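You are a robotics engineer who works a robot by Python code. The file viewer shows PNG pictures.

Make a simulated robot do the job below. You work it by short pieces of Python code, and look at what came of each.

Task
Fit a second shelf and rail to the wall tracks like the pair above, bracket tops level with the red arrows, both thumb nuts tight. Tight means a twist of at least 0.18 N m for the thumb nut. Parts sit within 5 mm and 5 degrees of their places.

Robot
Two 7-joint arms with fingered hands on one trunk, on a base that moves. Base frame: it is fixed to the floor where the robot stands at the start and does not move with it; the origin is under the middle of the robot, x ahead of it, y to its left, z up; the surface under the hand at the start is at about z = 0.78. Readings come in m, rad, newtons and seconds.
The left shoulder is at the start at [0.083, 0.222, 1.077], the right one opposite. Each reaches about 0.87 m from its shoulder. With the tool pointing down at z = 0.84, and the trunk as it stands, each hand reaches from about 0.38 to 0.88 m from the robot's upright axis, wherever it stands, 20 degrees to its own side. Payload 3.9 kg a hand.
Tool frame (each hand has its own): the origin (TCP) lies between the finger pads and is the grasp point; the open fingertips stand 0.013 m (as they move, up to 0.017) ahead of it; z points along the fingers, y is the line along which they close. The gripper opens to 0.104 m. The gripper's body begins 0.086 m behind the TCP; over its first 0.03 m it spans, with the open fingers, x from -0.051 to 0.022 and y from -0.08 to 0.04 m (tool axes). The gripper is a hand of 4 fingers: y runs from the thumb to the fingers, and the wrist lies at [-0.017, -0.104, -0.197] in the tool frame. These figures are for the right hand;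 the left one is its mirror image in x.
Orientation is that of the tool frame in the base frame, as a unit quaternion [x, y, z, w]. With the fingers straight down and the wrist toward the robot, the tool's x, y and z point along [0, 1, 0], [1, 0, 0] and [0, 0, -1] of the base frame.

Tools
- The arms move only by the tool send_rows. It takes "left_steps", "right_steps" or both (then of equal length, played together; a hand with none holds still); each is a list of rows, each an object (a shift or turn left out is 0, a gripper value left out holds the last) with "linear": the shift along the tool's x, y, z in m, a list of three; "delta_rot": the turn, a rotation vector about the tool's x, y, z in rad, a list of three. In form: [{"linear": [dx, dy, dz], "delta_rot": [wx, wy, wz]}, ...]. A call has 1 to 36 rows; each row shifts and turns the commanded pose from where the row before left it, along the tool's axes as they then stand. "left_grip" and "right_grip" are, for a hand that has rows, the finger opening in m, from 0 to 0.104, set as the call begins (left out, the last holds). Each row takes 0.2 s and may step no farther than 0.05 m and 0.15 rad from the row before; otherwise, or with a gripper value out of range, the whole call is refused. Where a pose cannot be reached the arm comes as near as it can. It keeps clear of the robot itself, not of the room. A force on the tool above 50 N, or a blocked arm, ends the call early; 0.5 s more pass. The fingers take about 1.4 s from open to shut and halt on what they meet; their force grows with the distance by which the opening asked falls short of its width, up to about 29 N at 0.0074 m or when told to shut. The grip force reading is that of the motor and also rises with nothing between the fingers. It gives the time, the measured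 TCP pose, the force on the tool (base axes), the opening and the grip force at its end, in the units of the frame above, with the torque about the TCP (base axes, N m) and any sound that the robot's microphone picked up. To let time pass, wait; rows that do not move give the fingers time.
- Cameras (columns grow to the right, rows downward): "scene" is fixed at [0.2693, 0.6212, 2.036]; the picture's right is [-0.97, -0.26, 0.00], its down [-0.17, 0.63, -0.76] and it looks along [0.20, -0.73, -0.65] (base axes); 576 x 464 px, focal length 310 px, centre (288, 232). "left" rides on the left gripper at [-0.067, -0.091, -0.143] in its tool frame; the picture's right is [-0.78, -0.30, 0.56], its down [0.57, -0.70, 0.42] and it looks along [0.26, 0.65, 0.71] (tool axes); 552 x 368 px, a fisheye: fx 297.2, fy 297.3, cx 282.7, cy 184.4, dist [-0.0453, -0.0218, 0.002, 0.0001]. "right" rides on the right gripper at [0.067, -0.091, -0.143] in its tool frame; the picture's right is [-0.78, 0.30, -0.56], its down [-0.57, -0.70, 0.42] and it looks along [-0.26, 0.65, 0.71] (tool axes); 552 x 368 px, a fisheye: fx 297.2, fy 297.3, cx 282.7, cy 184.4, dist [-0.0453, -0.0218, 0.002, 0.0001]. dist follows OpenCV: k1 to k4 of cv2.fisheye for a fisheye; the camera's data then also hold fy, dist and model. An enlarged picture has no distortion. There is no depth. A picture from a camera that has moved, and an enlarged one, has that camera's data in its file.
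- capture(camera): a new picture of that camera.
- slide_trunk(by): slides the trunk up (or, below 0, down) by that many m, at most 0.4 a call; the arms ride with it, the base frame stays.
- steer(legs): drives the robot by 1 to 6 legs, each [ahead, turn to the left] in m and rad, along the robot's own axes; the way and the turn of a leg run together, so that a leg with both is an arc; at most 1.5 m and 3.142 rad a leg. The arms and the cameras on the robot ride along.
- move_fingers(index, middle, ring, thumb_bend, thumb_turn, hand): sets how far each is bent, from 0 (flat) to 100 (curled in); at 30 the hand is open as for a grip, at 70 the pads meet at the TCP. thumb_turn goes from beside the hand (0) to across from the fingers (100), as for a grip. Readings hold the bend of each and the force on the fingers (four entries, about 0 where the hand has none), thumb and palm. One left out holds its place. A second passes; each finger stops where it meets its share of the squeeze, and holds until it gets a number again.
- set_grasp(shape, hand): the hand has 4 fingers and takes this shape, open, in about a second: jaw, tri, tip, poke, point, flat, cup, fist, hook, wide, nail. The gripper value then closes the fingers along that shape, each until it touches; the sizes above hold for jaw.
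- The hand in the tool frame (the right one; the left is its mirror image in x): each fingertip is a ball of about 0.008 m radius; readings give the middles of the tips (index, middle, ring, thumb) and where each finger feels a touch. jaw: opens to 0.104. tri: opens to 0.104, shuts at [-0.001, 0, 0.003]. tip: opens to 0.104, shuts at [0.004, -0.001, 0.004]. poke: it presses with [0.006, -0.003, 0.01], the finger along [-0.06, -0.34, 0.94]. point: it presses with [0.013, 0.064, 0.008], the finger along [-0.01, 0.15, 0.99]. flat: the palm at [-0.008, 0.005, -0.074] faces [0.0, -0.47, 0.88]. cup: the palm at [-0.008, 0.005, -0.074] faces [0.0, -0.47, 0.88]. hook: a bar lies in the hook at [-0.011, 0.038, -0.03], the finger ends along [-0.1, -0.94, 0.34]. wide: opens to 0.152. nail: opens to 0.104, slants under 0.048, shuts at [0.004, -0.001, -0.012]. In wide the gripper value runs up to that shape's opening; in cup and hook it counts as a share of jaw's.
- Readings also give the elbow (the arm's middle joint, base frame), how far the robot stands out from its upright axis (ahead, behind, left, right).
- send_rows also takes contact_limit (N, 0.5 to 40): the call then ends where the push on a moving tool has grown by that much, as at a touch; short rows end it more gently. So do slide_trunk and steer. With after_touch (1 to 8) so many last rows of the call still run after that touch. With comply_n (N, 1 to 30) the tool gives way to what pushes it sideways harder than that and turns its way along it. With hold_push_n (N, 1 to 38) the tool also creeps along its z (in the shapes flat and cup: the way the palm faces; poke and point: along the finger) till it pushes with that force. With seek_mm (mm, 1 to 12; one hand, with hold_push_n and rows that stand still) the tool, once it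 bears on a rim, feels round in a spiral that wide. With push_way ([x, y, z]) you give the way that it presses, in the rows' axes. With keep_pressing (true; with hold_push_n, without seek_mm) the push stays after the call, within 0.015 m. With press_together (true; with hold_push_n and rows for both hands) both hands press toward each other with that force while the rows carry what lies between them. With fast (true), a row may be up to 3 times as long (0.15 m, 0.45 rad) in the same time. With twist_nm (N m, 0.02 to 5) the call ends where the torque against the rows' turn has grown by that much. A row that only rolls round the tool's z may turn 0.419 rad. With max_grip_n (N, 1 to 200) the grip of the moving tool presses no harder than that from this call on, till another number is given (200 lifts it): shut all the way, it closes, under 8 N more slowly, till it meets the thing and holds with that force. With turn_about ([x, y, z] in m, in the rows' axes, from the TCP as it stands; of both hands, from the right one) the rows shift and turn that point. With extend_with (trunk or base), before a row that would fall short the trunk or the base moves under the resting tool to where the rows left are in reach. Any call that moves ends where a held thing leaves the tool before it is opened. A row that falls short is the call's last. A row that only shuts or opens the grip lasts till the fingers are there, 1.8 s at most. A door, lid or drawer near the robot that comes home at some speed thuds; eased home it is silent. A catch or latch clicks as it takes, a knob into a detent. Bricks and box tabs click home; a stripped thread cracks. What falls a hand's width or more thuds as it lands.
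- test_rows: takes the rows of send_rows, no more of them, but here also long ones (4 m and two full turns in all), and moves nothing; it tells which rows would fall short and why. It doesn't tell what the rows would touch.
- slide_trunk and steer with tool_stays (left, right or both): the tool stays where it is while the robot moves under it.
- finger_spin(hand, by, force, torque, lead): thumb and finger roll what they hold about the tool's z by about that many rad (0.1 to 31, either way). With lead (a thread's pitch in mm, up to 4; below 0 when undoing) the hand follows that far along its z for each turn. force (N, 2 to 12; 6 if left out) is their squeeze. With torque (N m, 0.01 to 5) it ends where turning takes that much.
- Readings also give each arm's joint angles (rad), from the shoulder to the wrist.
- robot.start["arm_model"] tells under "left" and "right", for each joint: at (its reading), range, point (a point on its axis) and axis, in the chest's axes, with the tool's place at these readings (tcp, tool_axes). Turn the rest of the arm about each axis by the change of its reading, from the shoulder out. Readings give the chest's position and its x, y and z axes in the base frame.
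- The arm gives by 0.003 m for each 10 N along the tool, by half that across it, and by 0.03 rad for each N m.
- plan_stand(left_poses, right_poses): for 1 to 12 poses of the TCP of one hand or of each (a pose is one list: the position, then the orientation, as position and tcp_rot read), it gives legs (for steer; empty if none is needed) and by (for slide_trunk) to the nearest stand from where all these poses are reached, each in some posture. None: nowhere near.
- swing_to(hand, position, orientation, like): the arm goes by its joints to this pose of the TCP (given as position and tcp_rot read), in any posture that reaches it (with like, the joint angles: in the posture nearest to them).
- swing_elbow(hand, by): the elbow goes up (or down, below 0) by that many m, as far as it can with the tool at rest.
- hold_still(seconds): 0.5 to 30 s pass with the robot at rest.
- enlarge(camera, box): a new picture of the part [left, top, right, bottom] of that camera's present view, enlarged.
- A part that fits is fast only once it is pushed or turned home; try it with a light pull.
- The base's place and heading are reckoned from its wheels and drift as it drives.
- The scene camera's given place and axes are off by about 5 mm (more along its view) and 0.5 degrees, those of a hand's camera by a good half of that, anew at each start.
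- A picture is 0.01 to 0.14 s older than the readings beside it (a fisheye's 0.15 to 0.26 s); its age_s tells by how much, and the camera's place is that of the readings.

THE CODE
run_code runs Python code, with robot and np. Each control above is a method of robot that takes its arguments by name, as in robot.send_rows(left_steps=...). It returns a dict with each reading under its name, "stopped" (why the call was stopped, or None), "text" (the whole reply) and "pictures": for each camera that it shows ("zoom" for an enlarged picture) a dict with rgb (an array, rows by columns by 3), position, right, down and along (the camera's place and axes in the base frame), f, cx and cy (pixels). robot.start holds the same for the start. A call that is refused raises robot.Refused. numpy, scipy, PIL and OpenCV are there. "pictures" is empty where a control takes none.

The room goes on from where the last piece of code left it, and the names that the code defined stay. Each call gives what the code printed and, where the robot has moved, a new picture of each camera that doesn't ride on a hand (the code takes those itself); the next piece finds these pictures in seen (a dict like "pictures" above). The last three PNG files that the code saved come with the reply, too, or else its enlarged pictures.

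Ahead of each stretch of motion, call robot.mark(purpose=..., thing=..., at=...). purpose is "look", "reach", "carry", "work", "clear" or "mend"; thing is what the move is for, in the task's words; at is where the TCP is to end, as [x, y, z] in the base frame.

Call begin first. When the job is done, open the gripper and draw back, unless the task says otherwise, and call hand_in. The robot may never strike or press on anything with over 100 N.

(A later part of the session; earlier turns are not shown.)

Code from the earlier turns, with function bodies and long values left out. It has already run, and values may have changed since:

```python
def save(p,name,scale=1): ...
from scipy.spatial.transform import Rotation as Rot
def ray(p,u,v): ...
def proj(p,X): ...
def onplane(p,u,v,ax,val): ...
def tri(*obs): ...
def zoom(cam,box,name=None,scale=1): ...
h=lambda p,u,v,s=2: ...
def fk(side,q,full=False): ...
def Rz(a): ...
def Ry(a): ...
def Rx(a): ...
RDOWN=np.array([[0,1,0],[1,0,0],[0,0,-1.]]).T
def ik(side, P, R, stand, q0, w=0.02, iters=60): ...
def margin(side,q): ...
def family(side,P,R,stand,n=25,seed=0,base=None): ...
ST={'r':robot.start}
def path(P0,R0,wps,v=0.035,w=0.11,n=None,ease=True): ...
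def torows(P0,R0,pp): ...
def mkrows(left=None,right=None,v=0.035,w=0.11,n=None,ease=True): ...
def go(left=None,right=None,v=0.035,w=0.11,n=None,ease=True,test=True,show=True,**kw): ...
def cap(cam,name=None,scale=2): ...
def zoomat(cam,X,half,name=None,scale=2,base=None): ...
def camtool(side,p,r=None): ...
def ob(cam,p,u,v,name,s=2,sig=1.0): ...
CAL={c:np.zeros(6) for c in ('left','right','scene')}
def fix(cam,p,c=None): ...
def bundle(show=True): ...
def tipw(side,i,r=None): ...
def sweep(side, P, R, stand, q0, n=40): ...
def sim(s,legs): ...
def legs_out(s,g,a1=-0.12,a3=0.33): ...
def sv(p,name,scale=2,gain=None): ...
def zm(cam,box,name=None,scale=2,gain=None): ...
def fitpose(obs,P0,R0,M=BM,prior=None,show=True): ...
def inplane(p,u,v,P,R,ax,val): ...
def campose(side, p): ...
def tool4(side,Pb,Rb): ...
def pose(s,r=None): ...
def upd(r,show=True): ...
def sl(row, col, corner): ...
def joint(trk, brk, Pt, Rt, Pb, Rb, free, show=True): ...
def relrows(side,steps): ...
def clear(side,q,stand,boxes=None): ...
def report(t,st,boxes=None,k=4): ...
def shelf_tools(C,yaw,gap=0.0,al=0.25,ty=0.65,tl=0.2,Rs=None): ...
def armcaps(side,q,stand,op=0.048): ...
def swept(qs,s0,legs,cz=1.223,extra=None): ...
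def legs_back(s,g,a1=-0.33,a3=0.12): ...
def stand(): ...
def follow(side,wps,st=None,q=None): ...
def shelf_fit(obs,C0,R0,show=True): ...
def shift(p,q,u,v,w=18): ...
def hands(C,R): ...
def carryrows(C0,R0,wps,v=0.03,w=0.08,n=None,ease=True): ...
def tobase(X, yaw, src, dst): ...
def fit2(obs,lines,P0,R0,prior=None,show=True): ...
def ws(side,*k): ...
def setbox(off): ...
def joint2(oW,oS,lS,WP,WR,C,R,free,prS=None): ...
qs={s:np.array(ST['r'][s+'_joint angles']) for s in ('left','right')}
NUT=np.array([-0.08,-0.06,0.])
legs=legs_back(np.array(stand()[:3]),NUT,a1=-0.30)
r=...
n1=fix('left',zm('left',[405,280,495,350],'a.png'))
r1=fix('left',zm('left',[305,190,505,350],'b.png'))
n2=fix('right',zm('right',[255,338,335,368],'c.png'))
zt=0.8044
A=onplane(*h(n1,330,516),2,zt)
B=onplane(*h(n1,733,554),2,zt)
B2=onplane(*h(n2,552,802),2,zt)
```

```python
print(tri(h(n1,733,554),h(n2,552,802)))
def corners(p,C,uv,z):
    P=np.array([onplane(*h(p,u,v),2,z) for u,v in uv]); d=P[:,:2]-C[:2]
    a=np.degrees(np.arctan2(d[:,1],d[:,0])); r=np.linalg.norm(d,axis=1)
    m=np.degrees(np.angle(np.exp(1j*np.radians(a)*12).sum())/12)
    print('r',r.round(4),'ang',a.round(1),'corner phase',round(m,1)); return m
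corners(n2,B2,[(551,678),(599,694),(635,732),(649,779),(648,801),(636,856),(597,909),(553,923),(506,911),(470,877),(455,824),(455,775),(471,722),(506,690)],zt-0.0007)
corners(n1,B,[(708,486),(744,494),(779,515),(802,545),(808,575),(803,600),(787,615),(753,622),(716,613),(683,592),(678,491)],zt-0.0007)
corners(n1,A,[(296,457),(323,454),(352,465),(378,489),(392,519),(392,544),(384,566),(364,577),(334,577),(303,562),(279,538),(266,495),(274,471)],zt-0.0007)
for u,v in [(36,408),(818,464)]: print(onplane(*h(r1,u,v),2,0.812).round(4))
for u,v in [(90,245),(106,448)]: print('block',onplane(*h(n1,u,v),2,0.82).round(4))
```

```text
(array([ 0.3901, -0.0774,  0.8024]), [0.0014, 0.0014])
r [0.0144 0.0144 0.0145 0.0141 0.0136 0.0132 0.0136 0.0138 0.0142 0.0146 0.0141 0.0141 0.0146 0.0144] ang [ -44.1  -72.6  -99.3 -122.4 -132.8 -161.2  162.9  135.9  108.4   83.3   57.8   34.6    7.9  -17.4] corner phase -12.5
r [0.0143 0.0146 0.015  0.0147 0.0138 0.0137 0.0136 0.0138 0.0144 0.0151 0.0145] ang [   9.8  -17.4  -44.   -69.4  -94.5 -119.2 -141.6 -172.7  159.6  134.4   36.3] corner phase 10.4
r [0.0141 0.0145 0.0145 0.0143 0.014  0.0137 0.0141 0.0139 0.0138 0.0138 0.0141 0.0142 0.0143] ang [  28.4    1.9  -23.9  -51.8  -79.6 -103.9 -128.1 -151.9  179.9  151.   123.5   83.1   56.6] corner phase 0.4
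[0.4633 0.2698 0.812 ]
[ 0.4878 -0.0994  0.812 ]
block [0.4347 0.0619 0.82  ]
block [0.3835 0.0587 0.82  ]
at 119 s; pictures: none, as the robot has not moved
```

```python
RNL=Rz(np.radians(-27))@RDOWN
NA=np.array([0.3795,0.0055,0.7985])
G=NA-RNL@np.array([-0.0045,0,0.004])
print(G)
w=[(np.array([0.39,0.06,1.02]),RNL),(G+[0,0,0.035],RNL)]
q,ww=follow('left',w); print(q.round(2),min(x[0][0] for x in ww),max(x[1] for x in ww))
robot.mark(purpose='reach',thing='left thumb nut',at=G.round(3).tolist())
r=go(left=w,v=0.038,left_grip=0.044)
print(r['left_fingertips'])
pl=fix('left',cap('left','a.png'))
z1=fix('left',zm('left',[230,190,390,350],'b.png'))
```

```text
[0.3815 0.0095 0.8025]
[ 0.27  0.77 -0.91  2.16  0.25 -1.13  0.75] 0.042 0.0208
stopped: None | clock 124.4 | base [-0.0872, -0.0513, -0.022] chest [-0.0847, -0.0533, 1.223]
  left [0.3797, 0.0073, 0.8374] [0.853, 0.522, 0.0, -0.002] F [0.4, 0.2, 0.3] T [0.01, 0.0, -0.04] open 0.0435 gf 0.0 ff [0.0, 0.0, 0.0, 0.0, 0.0, 0.0]
     q [0.175, 0.67, -0.827, 2.152, 0.206, -1.173, 0.634] elbow [0.0645, 0.3297, 0.9931]
  right [0.4822, -0.1639, 1.2289] [0.925, 0.212, 0.258, -0.183] F [0.1, 0.1, 0.0] T [-0.03, 0.0, 0.03] open 0.103 gf 0.1 ff [0.0, 0.0, 0.0, 0.0, 0.1, 0.0]
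     q [1.644, 1.213, -1.058, 1.848, -1.833, 1.613, -0.88] elbow [0.1918, -0.4732, 1.3354]
  extra: ["left joints allow a turn about the tool's z of: [4.014, -1.571]"]
[[-0.0089, 0.0296, 0.0041], [0.0116, -0.0036, -0.0458], [0.0304, -0.0078, -0.0537], [-0.0004, -0.0308, 0.0034]]
at 124 s; pictures: scene, a.png, b.png
```

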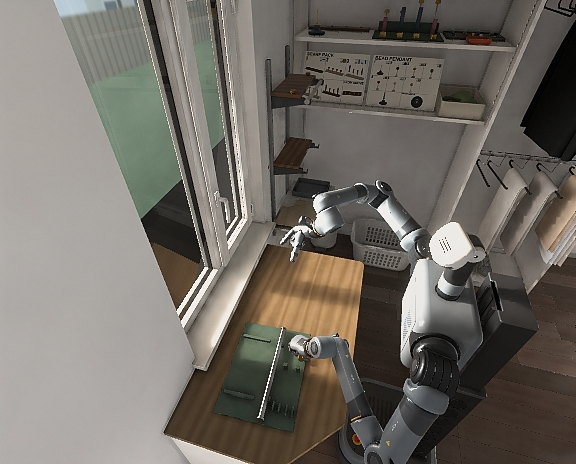

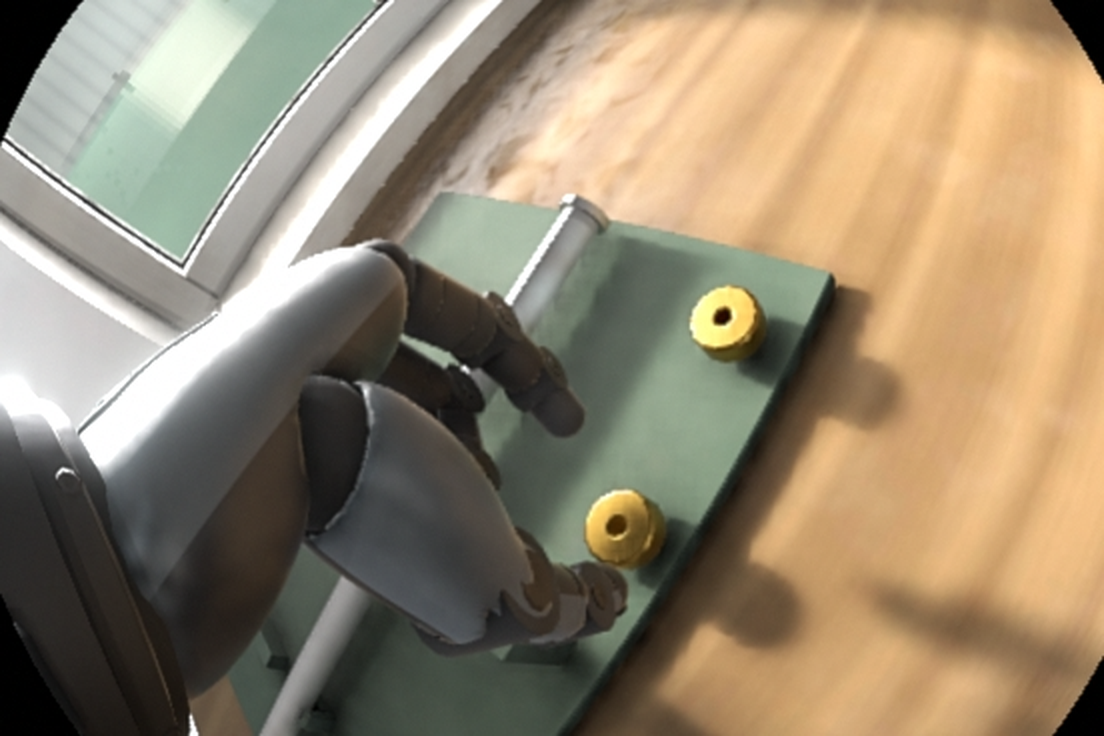

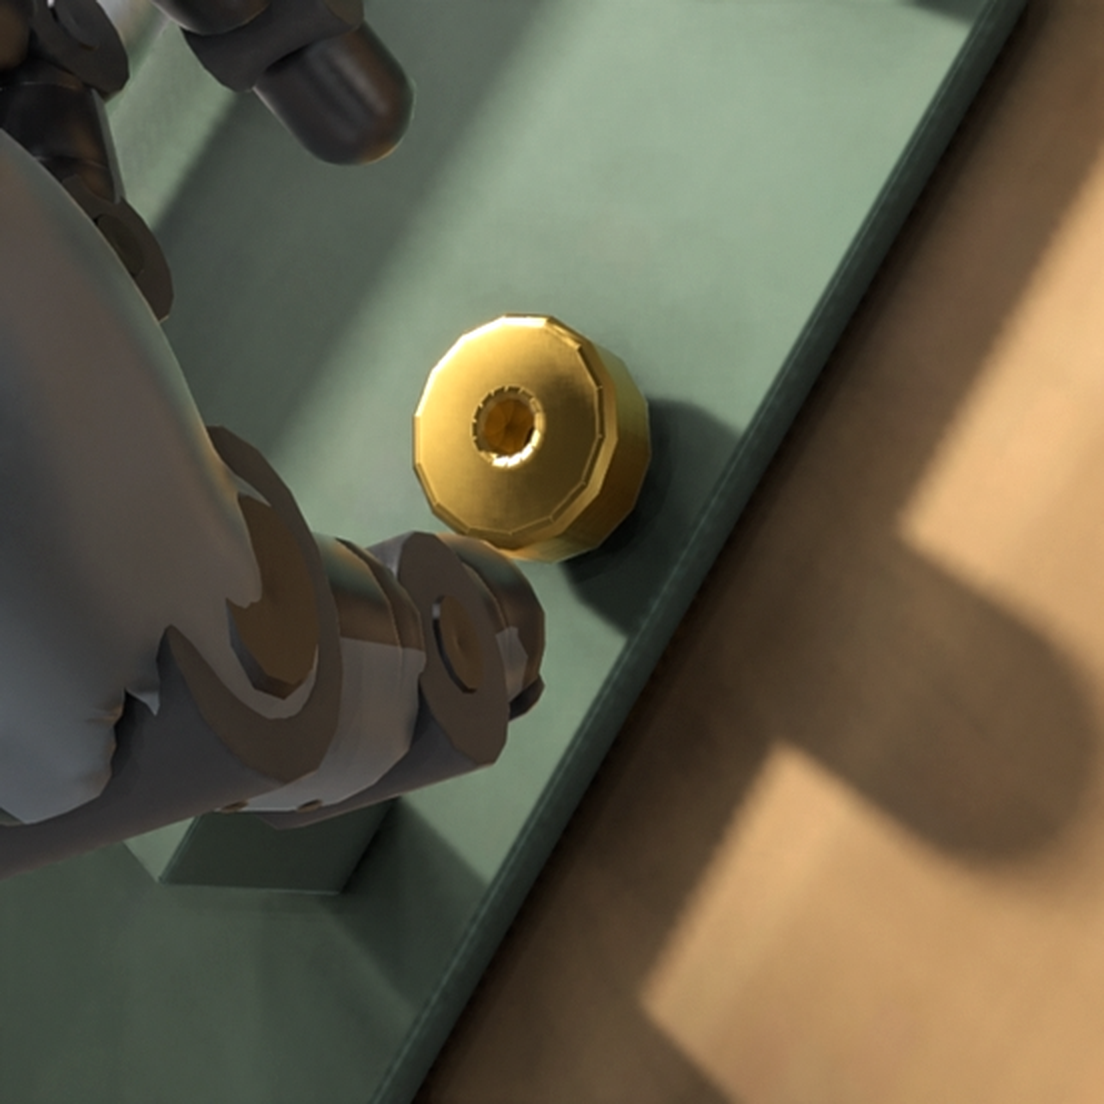

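```python
print(tri(h(n1,330,516),h(z1,510,426)))
print(tri(h(n1,733,554),h(n2,552,802),h(pl,722,316)))
for z in (0.802,0.8035,0.805): print(z,onplane(*h(z1,510,426),2,z).round(4),onplane(*h(pl,722,316),2,z).round(4))
from PIL import Image,ImageDraw
def overlay(p,curves,name,scale=2):
    im=Image.fromarray(p['rgb']).resize((p['rgb'].shape[1]*scale,p['rgb'].shape[0]*scale),Image.LANCZOS); d=ImageDraw.Draw(im)
    for X,c in curves:
        uv=[tuple((np.array(proj(p,x))+0.5)*scale-0.5) for x in X]
        if len(uv)==1: u,v=uv[0]; d.ellipse([u-3,v-3,u+3,v+3],outline=c)
        else: d.line(uv,fill=c,width=1)
    im.save(name)
def circ(C,r,R=np.eye(3),n=57): a=np.linspace(0,2*np.pi,n); return np.array(C)+(R@np.c_[r*np.cos(a),r*np.sin(a),0*a].T).T
C=onplane(*h(z1,510,426),2,0.8035)
overlay(z1,[(circ(C,0.0125),'red'),(circ(C-[0,0,0.0012],0.014),'blue'),(circ(C-[0,0,0.012],0.014),'cyan'),(circ(C-[0,0,0.0165],0.014),'white'),([tipw('left',0)],'red'),([tipw('left',3)],'red')],'a.png')
```

```text
(array([0.3801, 0.007 , 0.8023]), [0.0006, 0.0006])
(array([ 0.3904, -0.0766,  0.8047]), [0.0008, 0.0021, 0.0014])
0.802 [0.38   0.0076 0.802 ] [ 0.393  -0.0764  0.802 ]
0.8035 [0.3791 0.0074 0.8035] [ 0.392  -0.0759  0.8035]
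0.805 [0.3782 0.0072 0.805 ] [ 0.3909 -0.0753  0.805 ]
at 124 s; pictures: a.png
```

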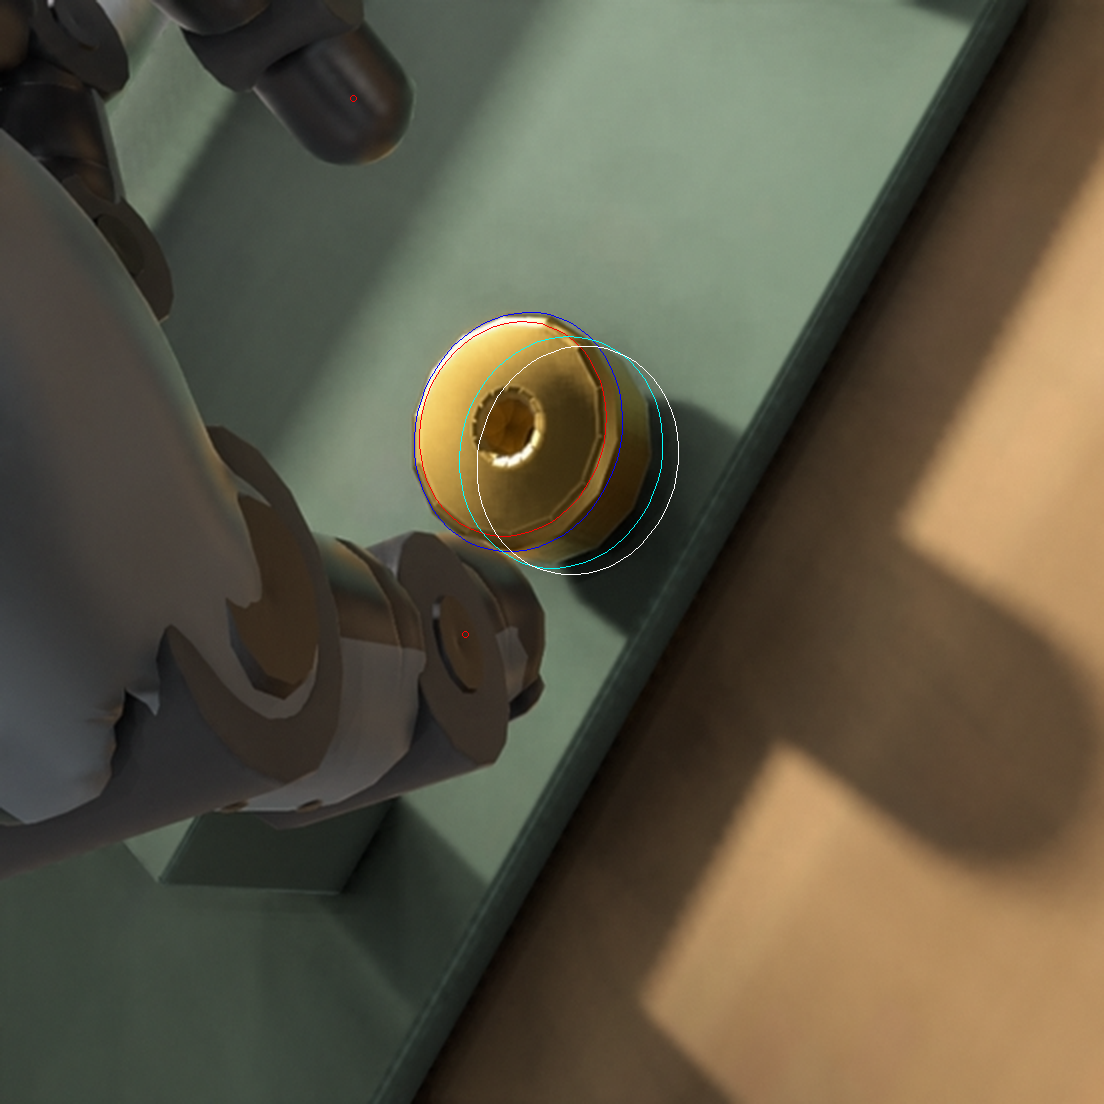

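```python
NA=np.array([0.3794,0.0074,0.7985])
G=NA-RNL@np.array([-0.0044,-0.0004,0.0037]); print(G)
r=go(left=[(G+[0,0,0.012],RNL),(G,RNL)],v=0.008,contact_limit=4)
print(np.round([tipw('left',0),tipw('left',3)],4))
z2=fix('left',zm('left',[230,190,390,350],'a.png'))
```

```text
[0.3818 0.0111 0.8022]
stopped: None | clock 126.3 | base [-0.0872, -0.0513, -0.022] chest [-0.0847, -0.0532, 1.223]
  left [0.3865, 0.0134, 0.8016] [0.853, 0.522, 0.0, -0.002] F [0.7, 0.3, 0.8] T [0.0, 0.03, -0.03] open 0.0435 gf 0.0 ff [0.0, 0.1, 0.0, 0.0, 0.0, 0.0]
     q [0.147, 0.66, -0.845, 2.061, 0.176, -1.073, 0.623] elbow [0.0601, 0.3272, 0.987]
  right [0.4822, -0.1639, 1.2289] [0.925, 0.212, 0.258, -0.183] F [0.6, -0.2, 0.4] T [-0.02, 0.0, -0.02] open 0.103 gf 0.2 ff [0.0, 0.0, 0.1, 0.0, 0.1, 0.0]
     q [1.644, 1.213, -1.058, 1.848, -1.833, 1.613, -0.88] elbow [0.1918, -0.4732, 1.3354]
  extra: ["left joints allow a turn about the tool's z of: [4.014, -1.745]"]
[[ 0.4088 -0.008   0.7974]
 [ 0.3589  0.0271  0.7983]]
at 126 s; pictures: scene, a.png
```

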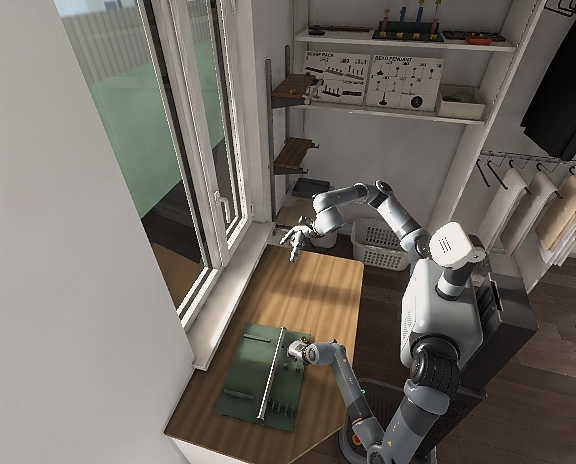

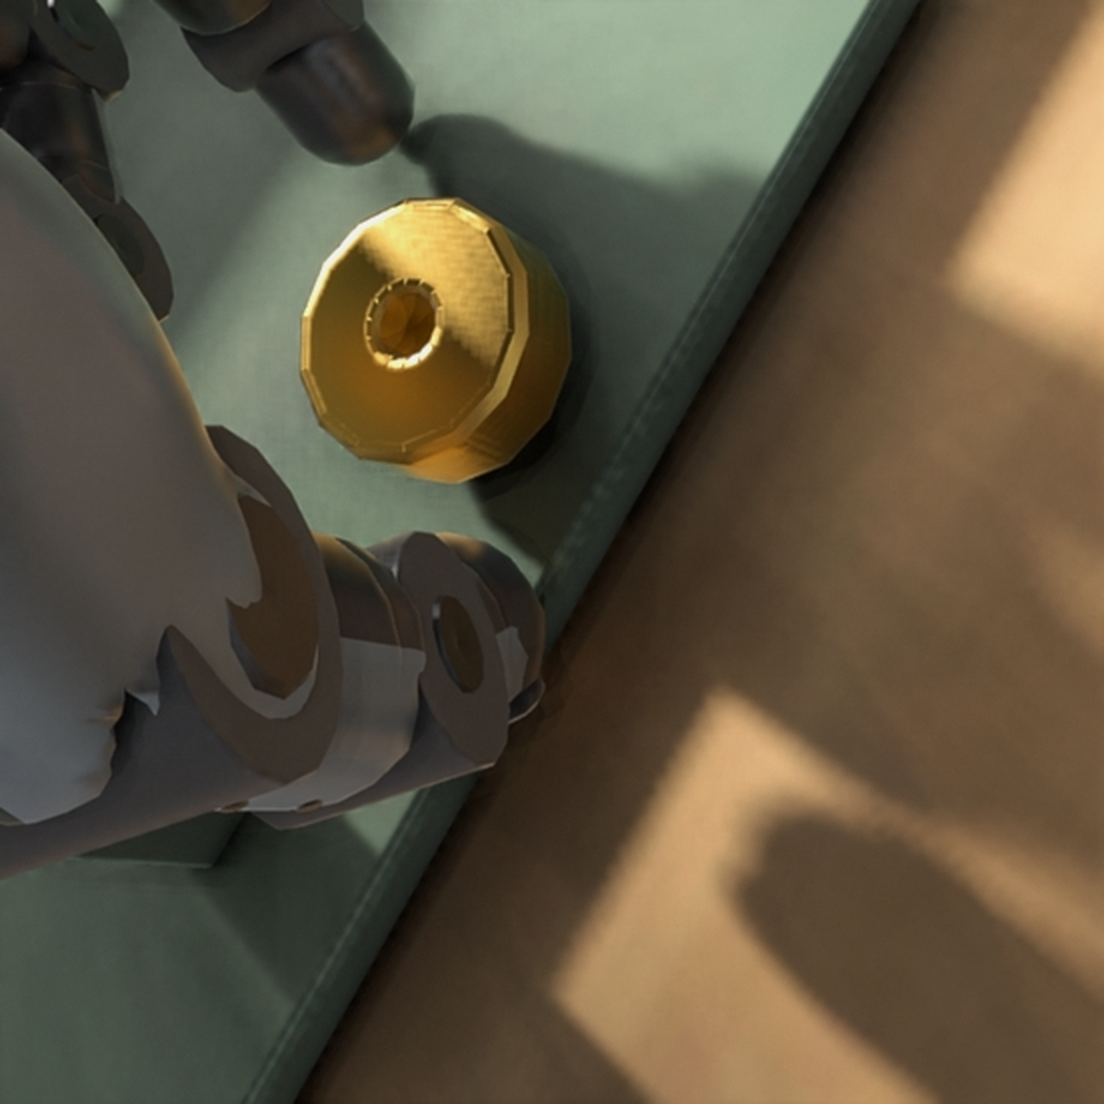

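```python
P,R=pose('left')
print('cam in tool',(R.T@(z2['position']-P)).round(4), CAL['left'])
for z in (0.802,0.803,0.804):
    C=onplane(*h(z2,405,324),2,z); print(z,C.round(4),'tool',(R.T@(C-P)).round(4))
C=onplane(*h(z2,405,324),2,0.803)
overlay(z2,[(circ(C,0.0125),'red'),(circ(C-[0,0,0.0012],0.014),'blue'),(circ(C-[0,0,0.010],0.014),'cyan'),([tipw('left',0)],'red'),([tipw('left',3)],'red'),(np.array([tipw('left',0),tipw('left',3)]),'red'),([C-[0,0,0.005]],'white')],'a.png')
print(fk('left',np.array(ST['r']['left_joint angles']))[0]); st=stand(); print(Rz(st[2])@fk('left',np.array(ST['r']['left_joint angles']))[0]+[st[0],st[1],st[3]],Rz(st[2])@fk('left',np.array([0.175, 0.67, -0.827, 2.152, 0.206, -1.173, 0.634]))[0]+[st[0],st[1],st[3]])
```

```text
cam in tool [-0.0686 -0.0885 -0.1393] [ 0.0023 -0.0019  0.0051  0.0043  0.002  -0.0068]
0.802 [0.3786 0.0085 0.802 ] tool [-0.0079 -0.0048 -0.0004]
0.803 [0.3779 0.0084 0.803 ] tool [-0.0084 -0.0054 -0.0014]
0.804 [0.3772 0.0083 0.804 ] tool [-0.0088 -0.006  -0.0024]
[ 0.4678  0.0758 -0.4208]
[0.3821 0.0142 0.8022] [0.3792 0.0084 0.8385]
at 126 s; pictures: a.png
```

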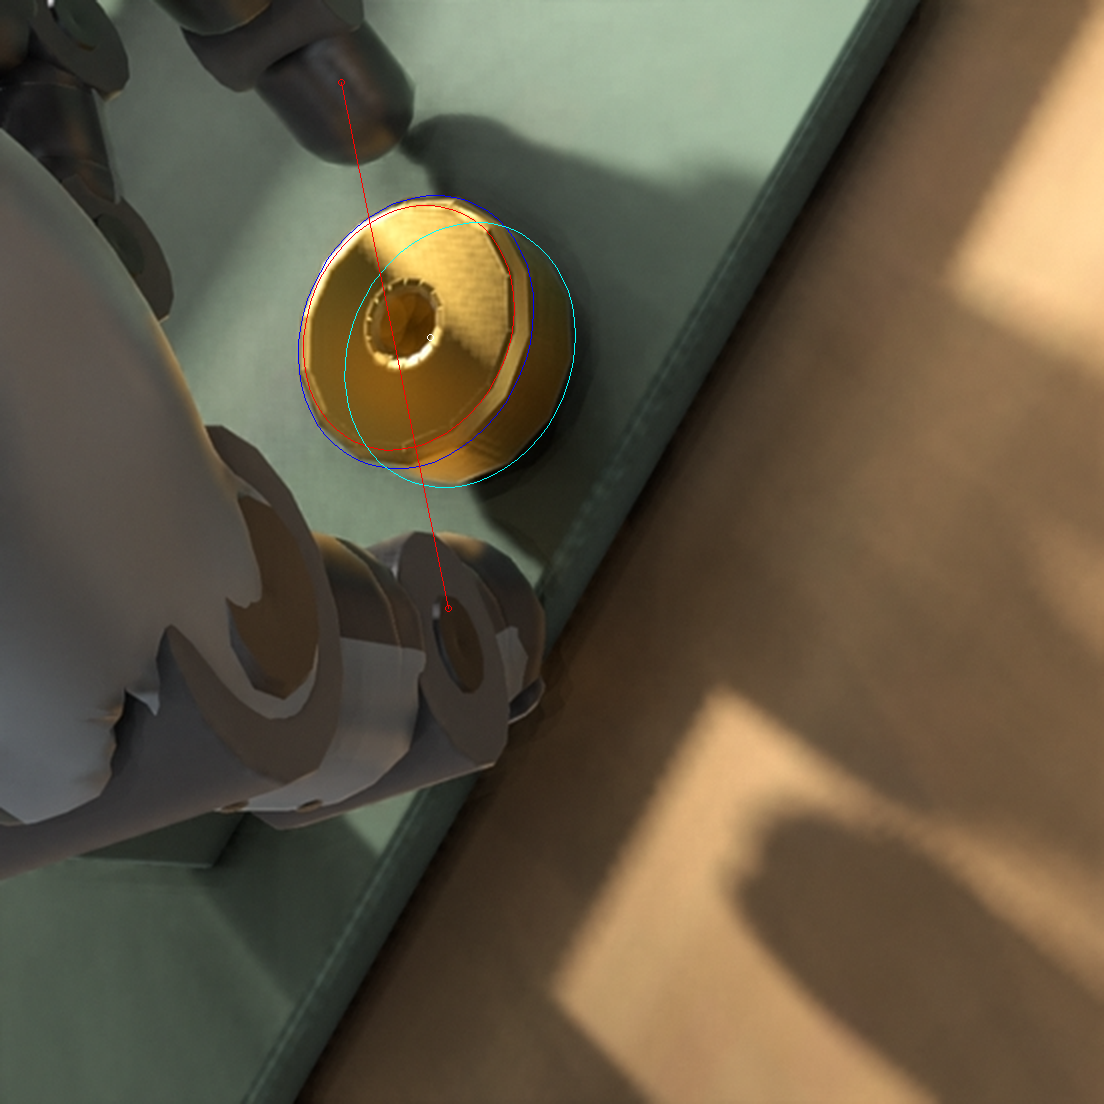

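```python
raw=cap('left'); Pc,Rc=campose('left',raw); print(Pc.round(4),pose('left')[0])
rr=robot.capture(camera='left'); print([k for k in rr])
def nutfit(p,uv,z=None):
    pass
for z in (0.802,0.803,0.804):
    C=onplane(*h(z2,405,324),2,z); print(z,C.round(4),'tool',(Rc.T@(C-Pc)).round(4))
print(tri(h(n1,330,516),h(z1,510,426),h(z2,405,324)))
T=[Pc+Rc@np.array(ST['r']['left_fingertips'][i]) for i in (0,3)]
C=onplane(*h(z2,405,324),2,0.8025)
overlay(z2,[(circ(C,0.0125),'red'),(circ(C-[0,0,0.0012],0.014),'blue'),(circ(C-[0,0,0.010],0.014),'cyan'),([T[0]],'red'),([T[1]],'red'),(np.array(T),'red'),([C-[0,0,0.005]],'white')],'a.png')
```

```text
[0.3855 0.0128 0.8027] [0.3865 0.0134 0.8016]
['stopped', 'text', 'taken', 'pictures']
0.802 [0.3786 0.0085 0.802 ] tool [-0.007  -0.0042  0.0007]
0.803 [0.3779 0.0084 0.803 ] tool [-0.0074 -0.0048 -0.0003]
0.804 [0.3772 0.0083 0.804 ] tool [-0.0079 -0.0054 -0.0013]
(array([0.3801, 0.0075, 0.8012]), [0.0013, 0.0003, 0.0013])
at 126 s; pictures: a.png
```

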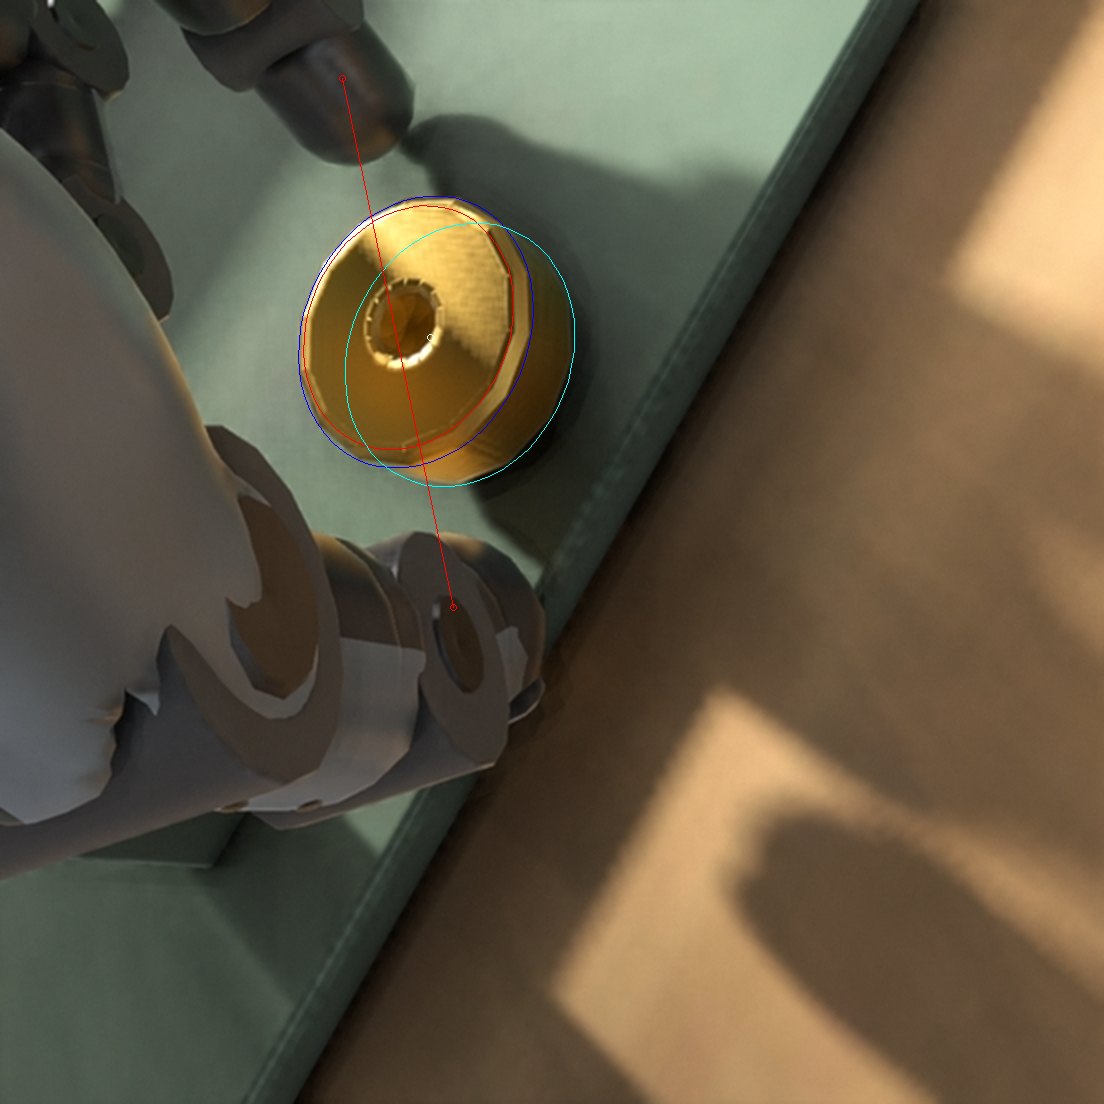

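```python
r=upd(robot.send_rows(left_steps=[{'linear':[-0.0022,-0.0012,0.0007]}]),False)
r=upd(robot.send_rows(left_steps=[{}],left_grip=0.0,max_grip_n=10))
print(r['left_fingertips'],r['left_touch'])
z3=fix('left',zm('left',[230,190,350,310],'a.png'))
```

```text
stopped: None | clock 128.1 | base [-0.0872, -0.0513, -0.022] chest [-0.0846, -0.0533, 1.223]
  left [0.3822, 0.0135, 0.8002] [0.853, 0.522, 0.001, -0.001] F [0.1, -0.2, 0.1] T [-0.02, -0.01, 0.0] open 0.023 gf 10.0 ff [5.9, 0.0, 0.0, 0.1, 5.5, 0.0]
     q [0.141, 0.66, -0.846, 2.065, 0.169, -1.073, 0.625] elbow [0.0552, 0.3255, 0.9836]
  right [0.4823, -0.164, 1.2288] [0.925, 0.212, 0.258, -0.183] F [0.4, 0.5, 0.5] T [0.01, 0.0, 0.01] open 0.103 gf 0.0 ff [0.1, 0.1, 0.0, 0.1, 0.1, 0.0]
     q [1.644, 1.213, -1.058, 1.848, -1.833, 1.613, -0.88] elbow [0.1918, -0.4732, 1.3354]
  extra: ["left joints allow a turn about the tool's z of: [4.014, -1.745]"]
[[-0.0078, 0.0182, 0.0039], [0.0114, -0.0032, -0.0477], [0.0293, -0.0067, -0.0556], [0.0005, -0.021, 0.0029]] [[-0.008, 0.0124, 0.005], None, None, [-0.001, -0.0162, 0.003]]
at 128 s; pictures: scene, a.png
```

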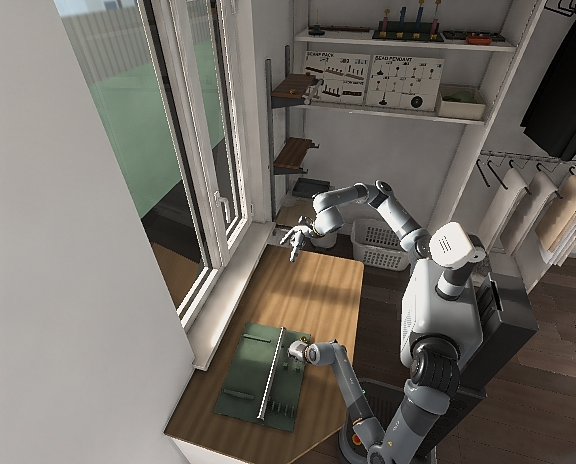

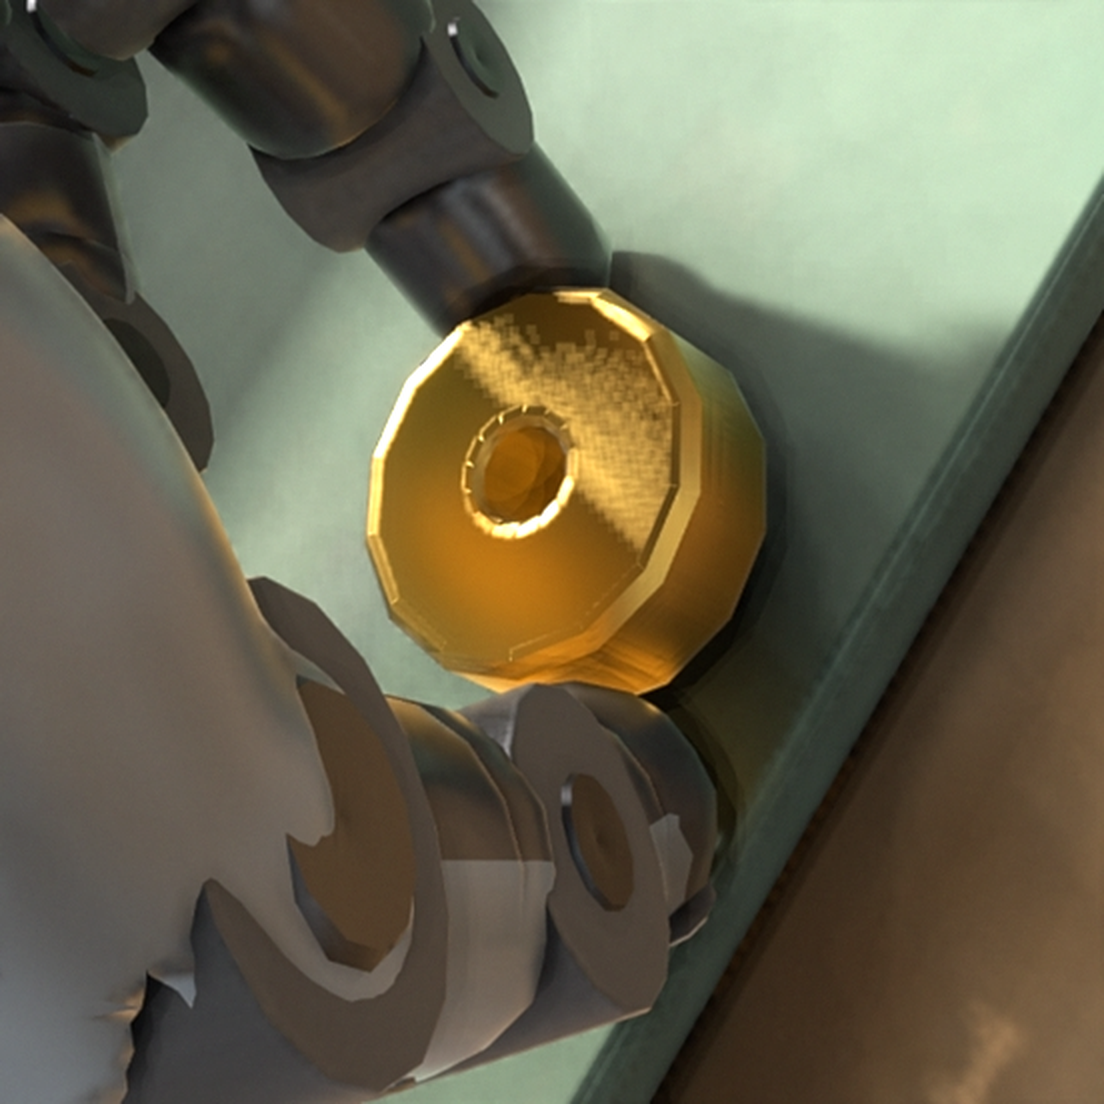

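```python
WALLN=np.array([0.085,-0.825,-0.45])
st=stand()
TL,yl=tobase([0.635,-0.885,1.235],np.radians(-40),WALLN,st); TR,yr=tobase([0.615,-1.20,1.235],np.radians(-35),WALLN,st)
RTL=Rz(yl)@RDOWN; RTR=Rz(yr)@RDOWN
print(TL,np.degrees(yl),TR,np.degrees(yr))
RNR=Rz(np.radians(8))@RDOWN
NBp=np.array([0.3905,-0.077,0.7980]); GR=NBp-RNR@np.array([0.0044,-0.001,0.0037])
PL,RL=pose('left'); PR,RR=pose('right')
wl=[(PL+[0,0,0.035],RL),(PL+[0.015,0.07,0.14],RL),(TL,RTL)]
wr=[(np.array([0.45,-0.17,1.08]),Rot.from_matrix(RNR).as_matrix()),(GR+[0.01,-0.03,0.12],RNR),(GR+[0,0,0.035],RNR)]
qL,w1=follow('left',wl); qR,w2=follow('right',wr); print(qL.round(2),qR.round(2),max(x[1] for x in w1),max(x[1] for x in w2))
a=mkrows(wl,wr,0.036,0.11); print(len(a['left_steps']),robot.test_rows(**a)['text'])
n=len(a['left_steps']); pL=path(PL,RL,wl,0.036,0.11,n); pR=path(PR,RR,wr,0.036,0.11,n)
ql=np.array(ST['r']['left_joint angles']); qr=np.array(ST['r']['right_joint angles'])
def armgap(ql,qr,st):
    A=armcaps('left',ql,st,0.025); B=armcaps('right',qr,st,0.03); best=(9,)
    for ka,(a,b,r1) in A.items():
        for kb,(c,d,r2) in B.items():
            D=np.linalg.norm(np.linspace(a,b,8)[:,None]-np.linspace(c,d,8)[None],axis=2).min()-r1-r2
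            if D<best[0]: best=(round(float(D),3),ka,kb)
    return best
for (p1,r1_),(p2,r2_) in zip(pL,pR):
    ql=ik('left',p1,r1_,st,ql)[0]; qr=ik('right',p2,r2_,st,qr)[0]; print(armgap(ql,qr,st),end=' ')
# right transport posture and the drive
qR2=qR
for PP,RR_ in path(GR,RNR,[(GR+[0,-0.02,0.1],RNR),(TR,RTR)],0.02,0.08): qR2,e,W=ik('right',PP,RR_,st,qR2)
print('\n',qR2.round(2),e)
for a3 in (0.25,0.30,0.35):
    legs=legs_out(np.array(st[:3]),WALLN,a1=-0.05,a3=a3); print(legs,swept({'left':qL,'right':qR2},st[:3],legs))
```

```text
[0.4381 0.1224 1.235 ] -15.477406368400766 [ 0.5506 -0.1725  1.235 ] -10.477406368400763
[ 0.92  0.93 -0.17  2.19  1.16 -1.93  0.73] [ 1.15  0.83 -1.46  1.92 -2.55  1.13 -1.71] 0.0002 0.0002
26 every row is in reach
left fingertips at the last pose, as now bent (base frame): [[0.452, 0.111, 1.231], [0.436, 0.135, 1.283], [0.437, 0.155, 1.291], [0.417, 0.13, 1.232]]
right fingertips at the last pose, as now bent (base frame): [[0.447, -0.06, 0.834], [0.39, -0.091, 0.883], [0.389, -0.11, 0.891], [0.332, -0.088, 0.836]]
(0.3, 'barrel', 'thumb') (0.295, 'barrel', 'thumb') (0.288, 'barrel', 'thumb') (0.278, 'barrel', 'thumb') (0.268, 'barrel', 'thumb') (0.263, 'barrel', 'thumb') (0.263, 'neck', 'thumb') (0.257, 'cam', 'thumb') (0.251, 'cam', 'thumb') (0.241, 'palm', 'thumb') (0.23, 'palm', 'thumb') (0.211, 'cam', 'cam') (0.186, 'cam', 'cam') (0.166, 'cam', 'cam') (0.152, 'cam', 'cam') (0.146, 'cam', 'cam') (0.143, 'cam', 'cam') (0.148, 'cam', 'cam') (0.168, 'cam', 'cam') (0.184, 'thumb', 'cam') (0.2, 'thumb', 'cam') (0.214, 'tips', 'barrel') (0.22, 'tips', 'barrel') (0.228, 'tips', 'barrel') (0.234, 'tips', 'barrel') (0.236, 'tips', 'barrel') 
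 [ 1.71  1.   -1.12  1.37 -1.84  1.52 -2.25] 3.759013857335377e-05
[[-0.05, -1.4382], [0.6128, 0.0], [0.25, 1.0102]] [(0.011, ('right', 'palm', 'closet')), (0.017, ('right', 'barrel', 'upBrR')), (0.024, ('right', 'fore', 'upBrR')), (0.027, ('right', 'barrel', 'upRail')), (0.027, ('right', 'knuck', 'closet'))]
[[-0.05, -1.4719], [0.57, 0.0], [0.3, 1.0439]] [(0.017, ('right', 'barrel', 'upBrR')), (0.024, ('right', 'fore', 'upBrR')), (0.025, ('right', 'palm', 'closet')), (0.027, ('right', 'barrel', 'upRail')), (0.028, ('right', 'knuck', 'closet'))]
[[-0.05, -1.5076], [0.5274, 0.0], [0.35, 1.0796]] [(0.016, ('right', 'barrel', 'upBrR')), (0.024, ('right', 'fore', 'upBrR')), (0.027, ('right', 'barrel', 'upRail')), (0.033, ('right', 'knuck', 'closet')), (0.036, ('left', 'tips', 'studL'))]
at 128 s; pictures: scene
```

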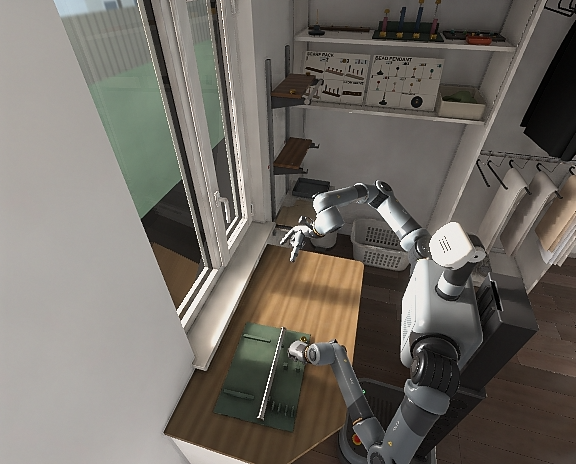

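```python
TL,yl=tobase([0.625,-0.88,1.235],np.radians(-38),WALLN,st); RTL=Rz(yl)@RDOWN
wl=[(PL+[0,0,0.035],RL),(PL+[0.015,0.07,0.14],RL),(TL,RTL)]
robot.mark(purpose='reach',thing='right thumb nut',at=GR.round(3).tolist())
r=go(left=wl,right=wr,v=0.038,right_grip=0.044)
print(r['right_fingertips'],r['left_fingertips'],r['left_touch'])
def look(side,box,name):
    raw=cap(side); P,R=campose(side,raw); z=fix(side,zm(side,box,name)); return P,R,z
Pr,Rr,y1=look('right',[175,190,335,350],'a.png')
Pl,Rl,z4=look('left',[230,190,350,310],'b.png')
```

```text
stopped: None | clock 133.5 | base [-0.0872, -0.0513, -0.022] chest [-0.0862, -0.0528, 1.2193]
  left [0.4252, 0.1228, 1.2353] [0.785, 0.62, -0.001, 0.001] F [-0.3, -0.3, -0.9] T [0.01, -0.03, 0.02] open 0.0204 gf 4.8 ff [4.1, 0.1, 0.0, 0.0, 4.3, 0.0]
     q [0.955, 1.199, -0.253, 2.25, 1.354, -1.754, 0.853] elbow [0.1801, 0.3985, 1.2099]
  right [0.3907, -0.0797, 0.8368] [0.655, 0.756, -0.001, -0.001] F [0.4, -0.7, 0.8] T [-0.04, -0.01, 0.03] open 0.0437 gf 0.0 ff [0.0, 0.0, 0.0, 0.0, 0.1, 0.0]
     q [1.155, 0.833, -1.456, 1.934, -2.543, 1.141, -1.705] elbow [0.238, -0.4245, 1.1706]
  extra: ["left joints allow a turn about the tool's z of: [2.793, -2.793]", "right joints allow a turn about the tool's z of: [5.76, -0.698]"]
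[[0.0087, 0.029, 0.0036], [-0.0113, -0.0032, -0.0464], [-0.0302, -0.0071, -0.0541], [0.0002, -0.0308, 0.003]] [[-0.0079, 0.0183, 0.0047], [0.0104, -0.0028, -0.0551], [0.0298, -0.0054, -0.0626], [0.0005, -0.021, 0.0029]] [[-0.0095, 0.0124, 0.0048], None, None, [-0.0025, -0.0146, 0.0033]]
at 134 s; pictures: scene, a.png, b.png
```

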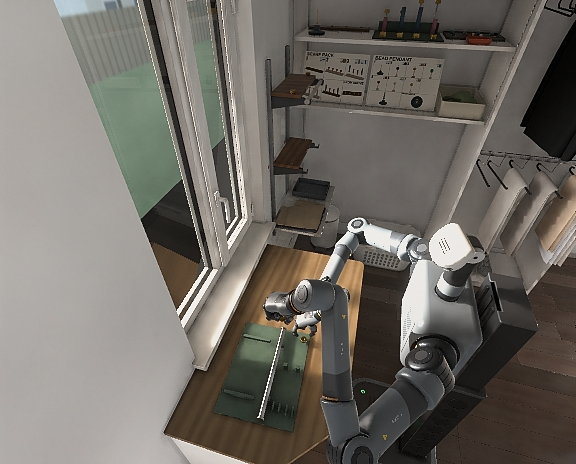

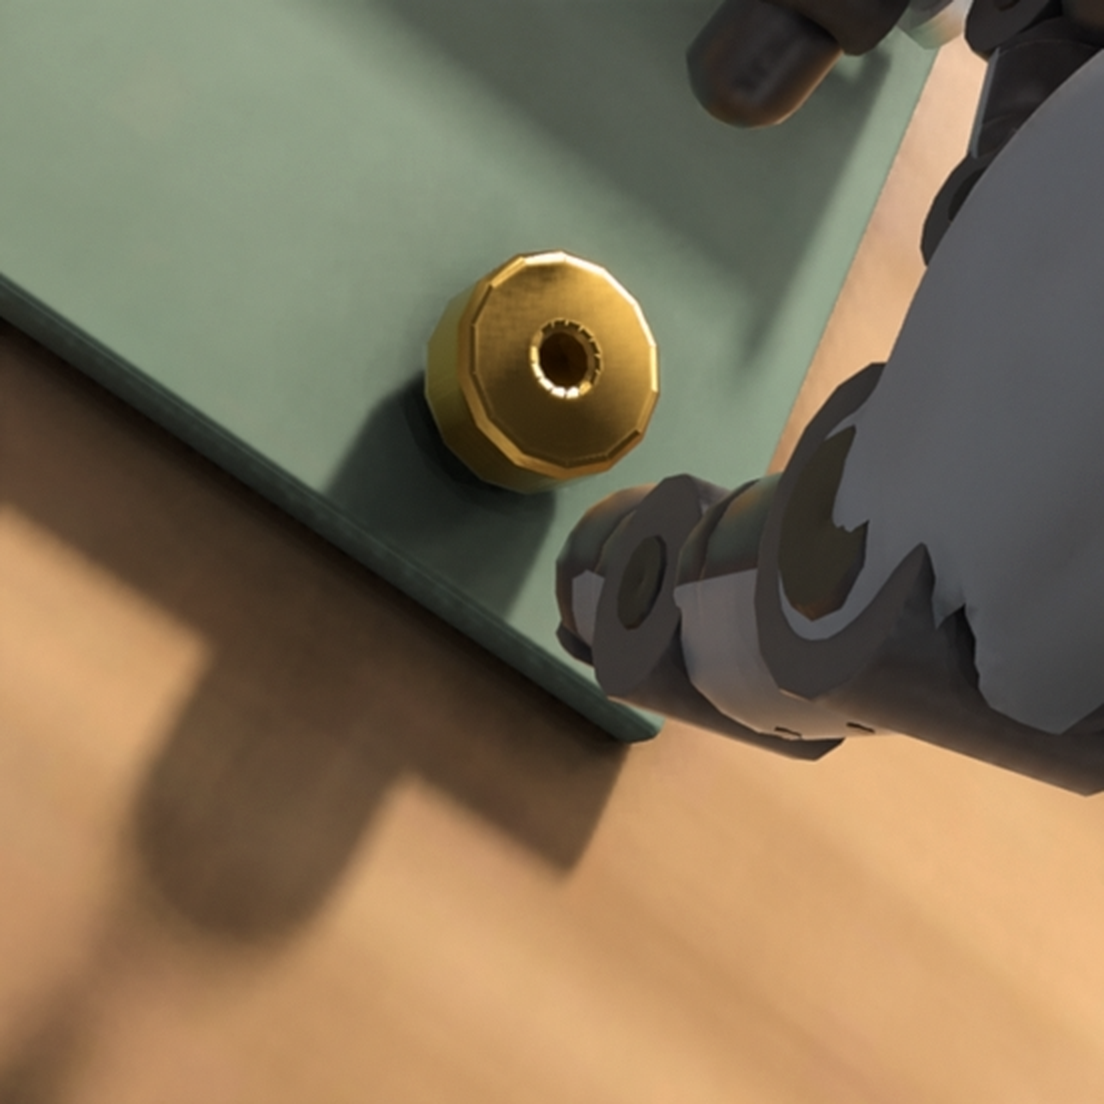

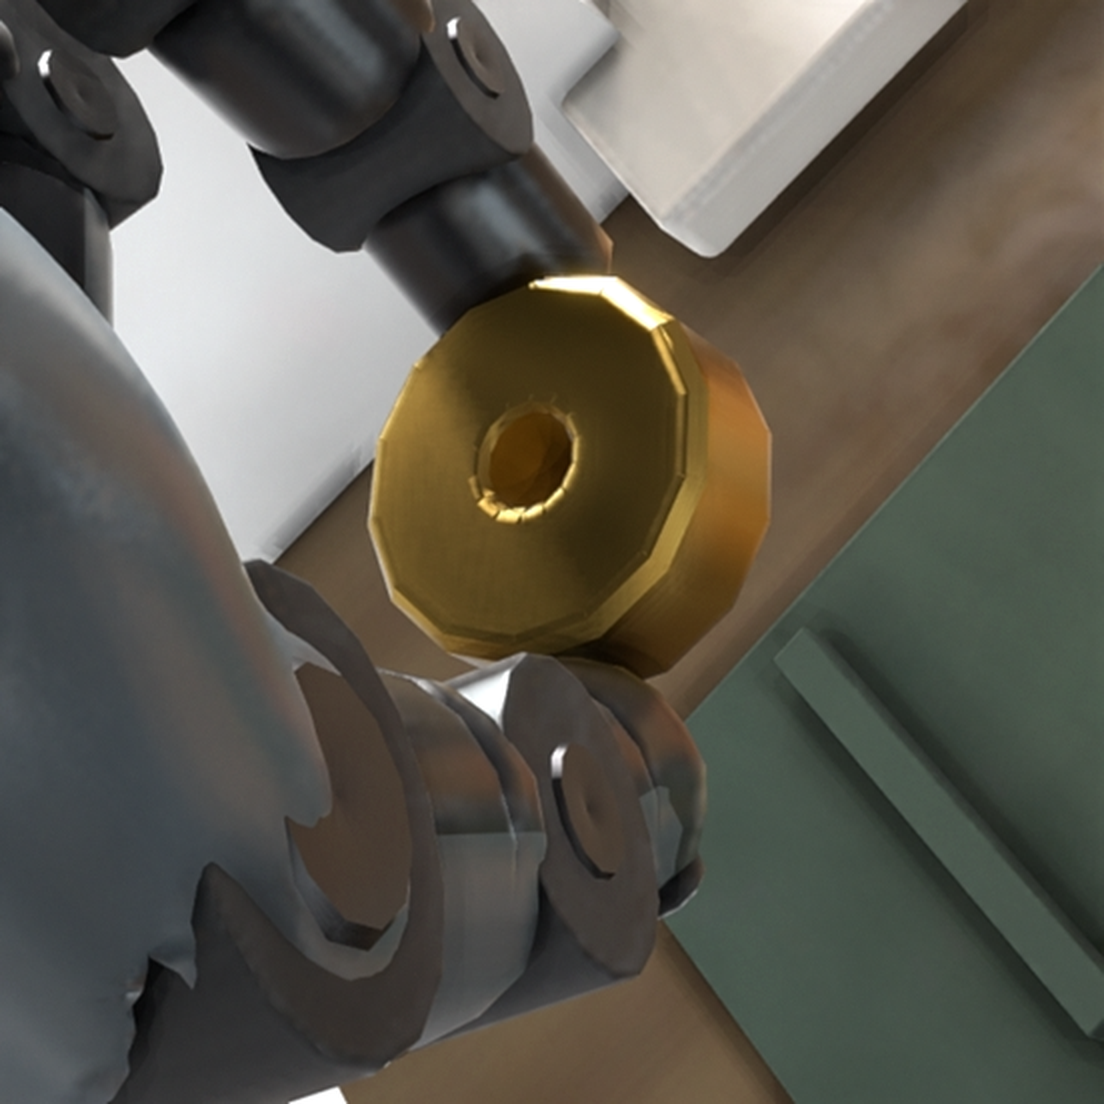

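```python
print(Pr.round(4),pose('right')[0])
print(tri(h(n2,552,802),h(y1,565,358)), tri(h(n1,733,554),h(n2,552,802),h(pl,722,316),h(y1,565,358)))
def fitnut(p,uv,C0,R0,r=0.014,dz=-0.0012,centre=None):
    pass
for z in (0.801,0.802,0.803,0.804):
    C=onplane(*h(y1,565,358),2,z); print(z,C.round(4),'tool',(Rr.T@(C-Pr)).round(4))
T=[Pr+Rr@np.array(ST['r']['right_fingertips'][i]) for i in (0,3)]
C=onplane(*h(y1,565,358),2,0.8025)
overlay(y1,[(circ(C,0.0125),'red'),(circ(C-[0,0,0.0012],0.014),'blue'),(circ(C-[0,0,0.010],0.014),'cyan'),([T[0]],'red'),([T[1]],'red'),(np.array(T),'red'),([C-[0,0,0.005]],'white')],'a.png')
```

```text
[ 0.3907 -0.0806  0.8358] [ 0.3907 -0.0797  0.8368]
(array([ 0.3898, -0.0765,  0.803 ]), [0.0018, 0.0018]) (array([ 0.3905, -0.0762,  0.804 ]), [0.0007, 0.0025, 0.0012, 0.0015])
0.801 [ 0.3918 -0.0755  0.801 ] tool [0.0049 0.0019 0.0348]
0.802 [ 0.3912 -0.0752  0.802 ] tool [0.0053 0.0014 0.0338]
0.803 [ 0.3907 -0.075   0.803 ] tool [0.0056 0.0009 0.0328]
0.804 [ 0.3901 -0.0747  0.804 ] tool [0.006  0.0004 0.0318]
at 134 s; pictures: a.png
```

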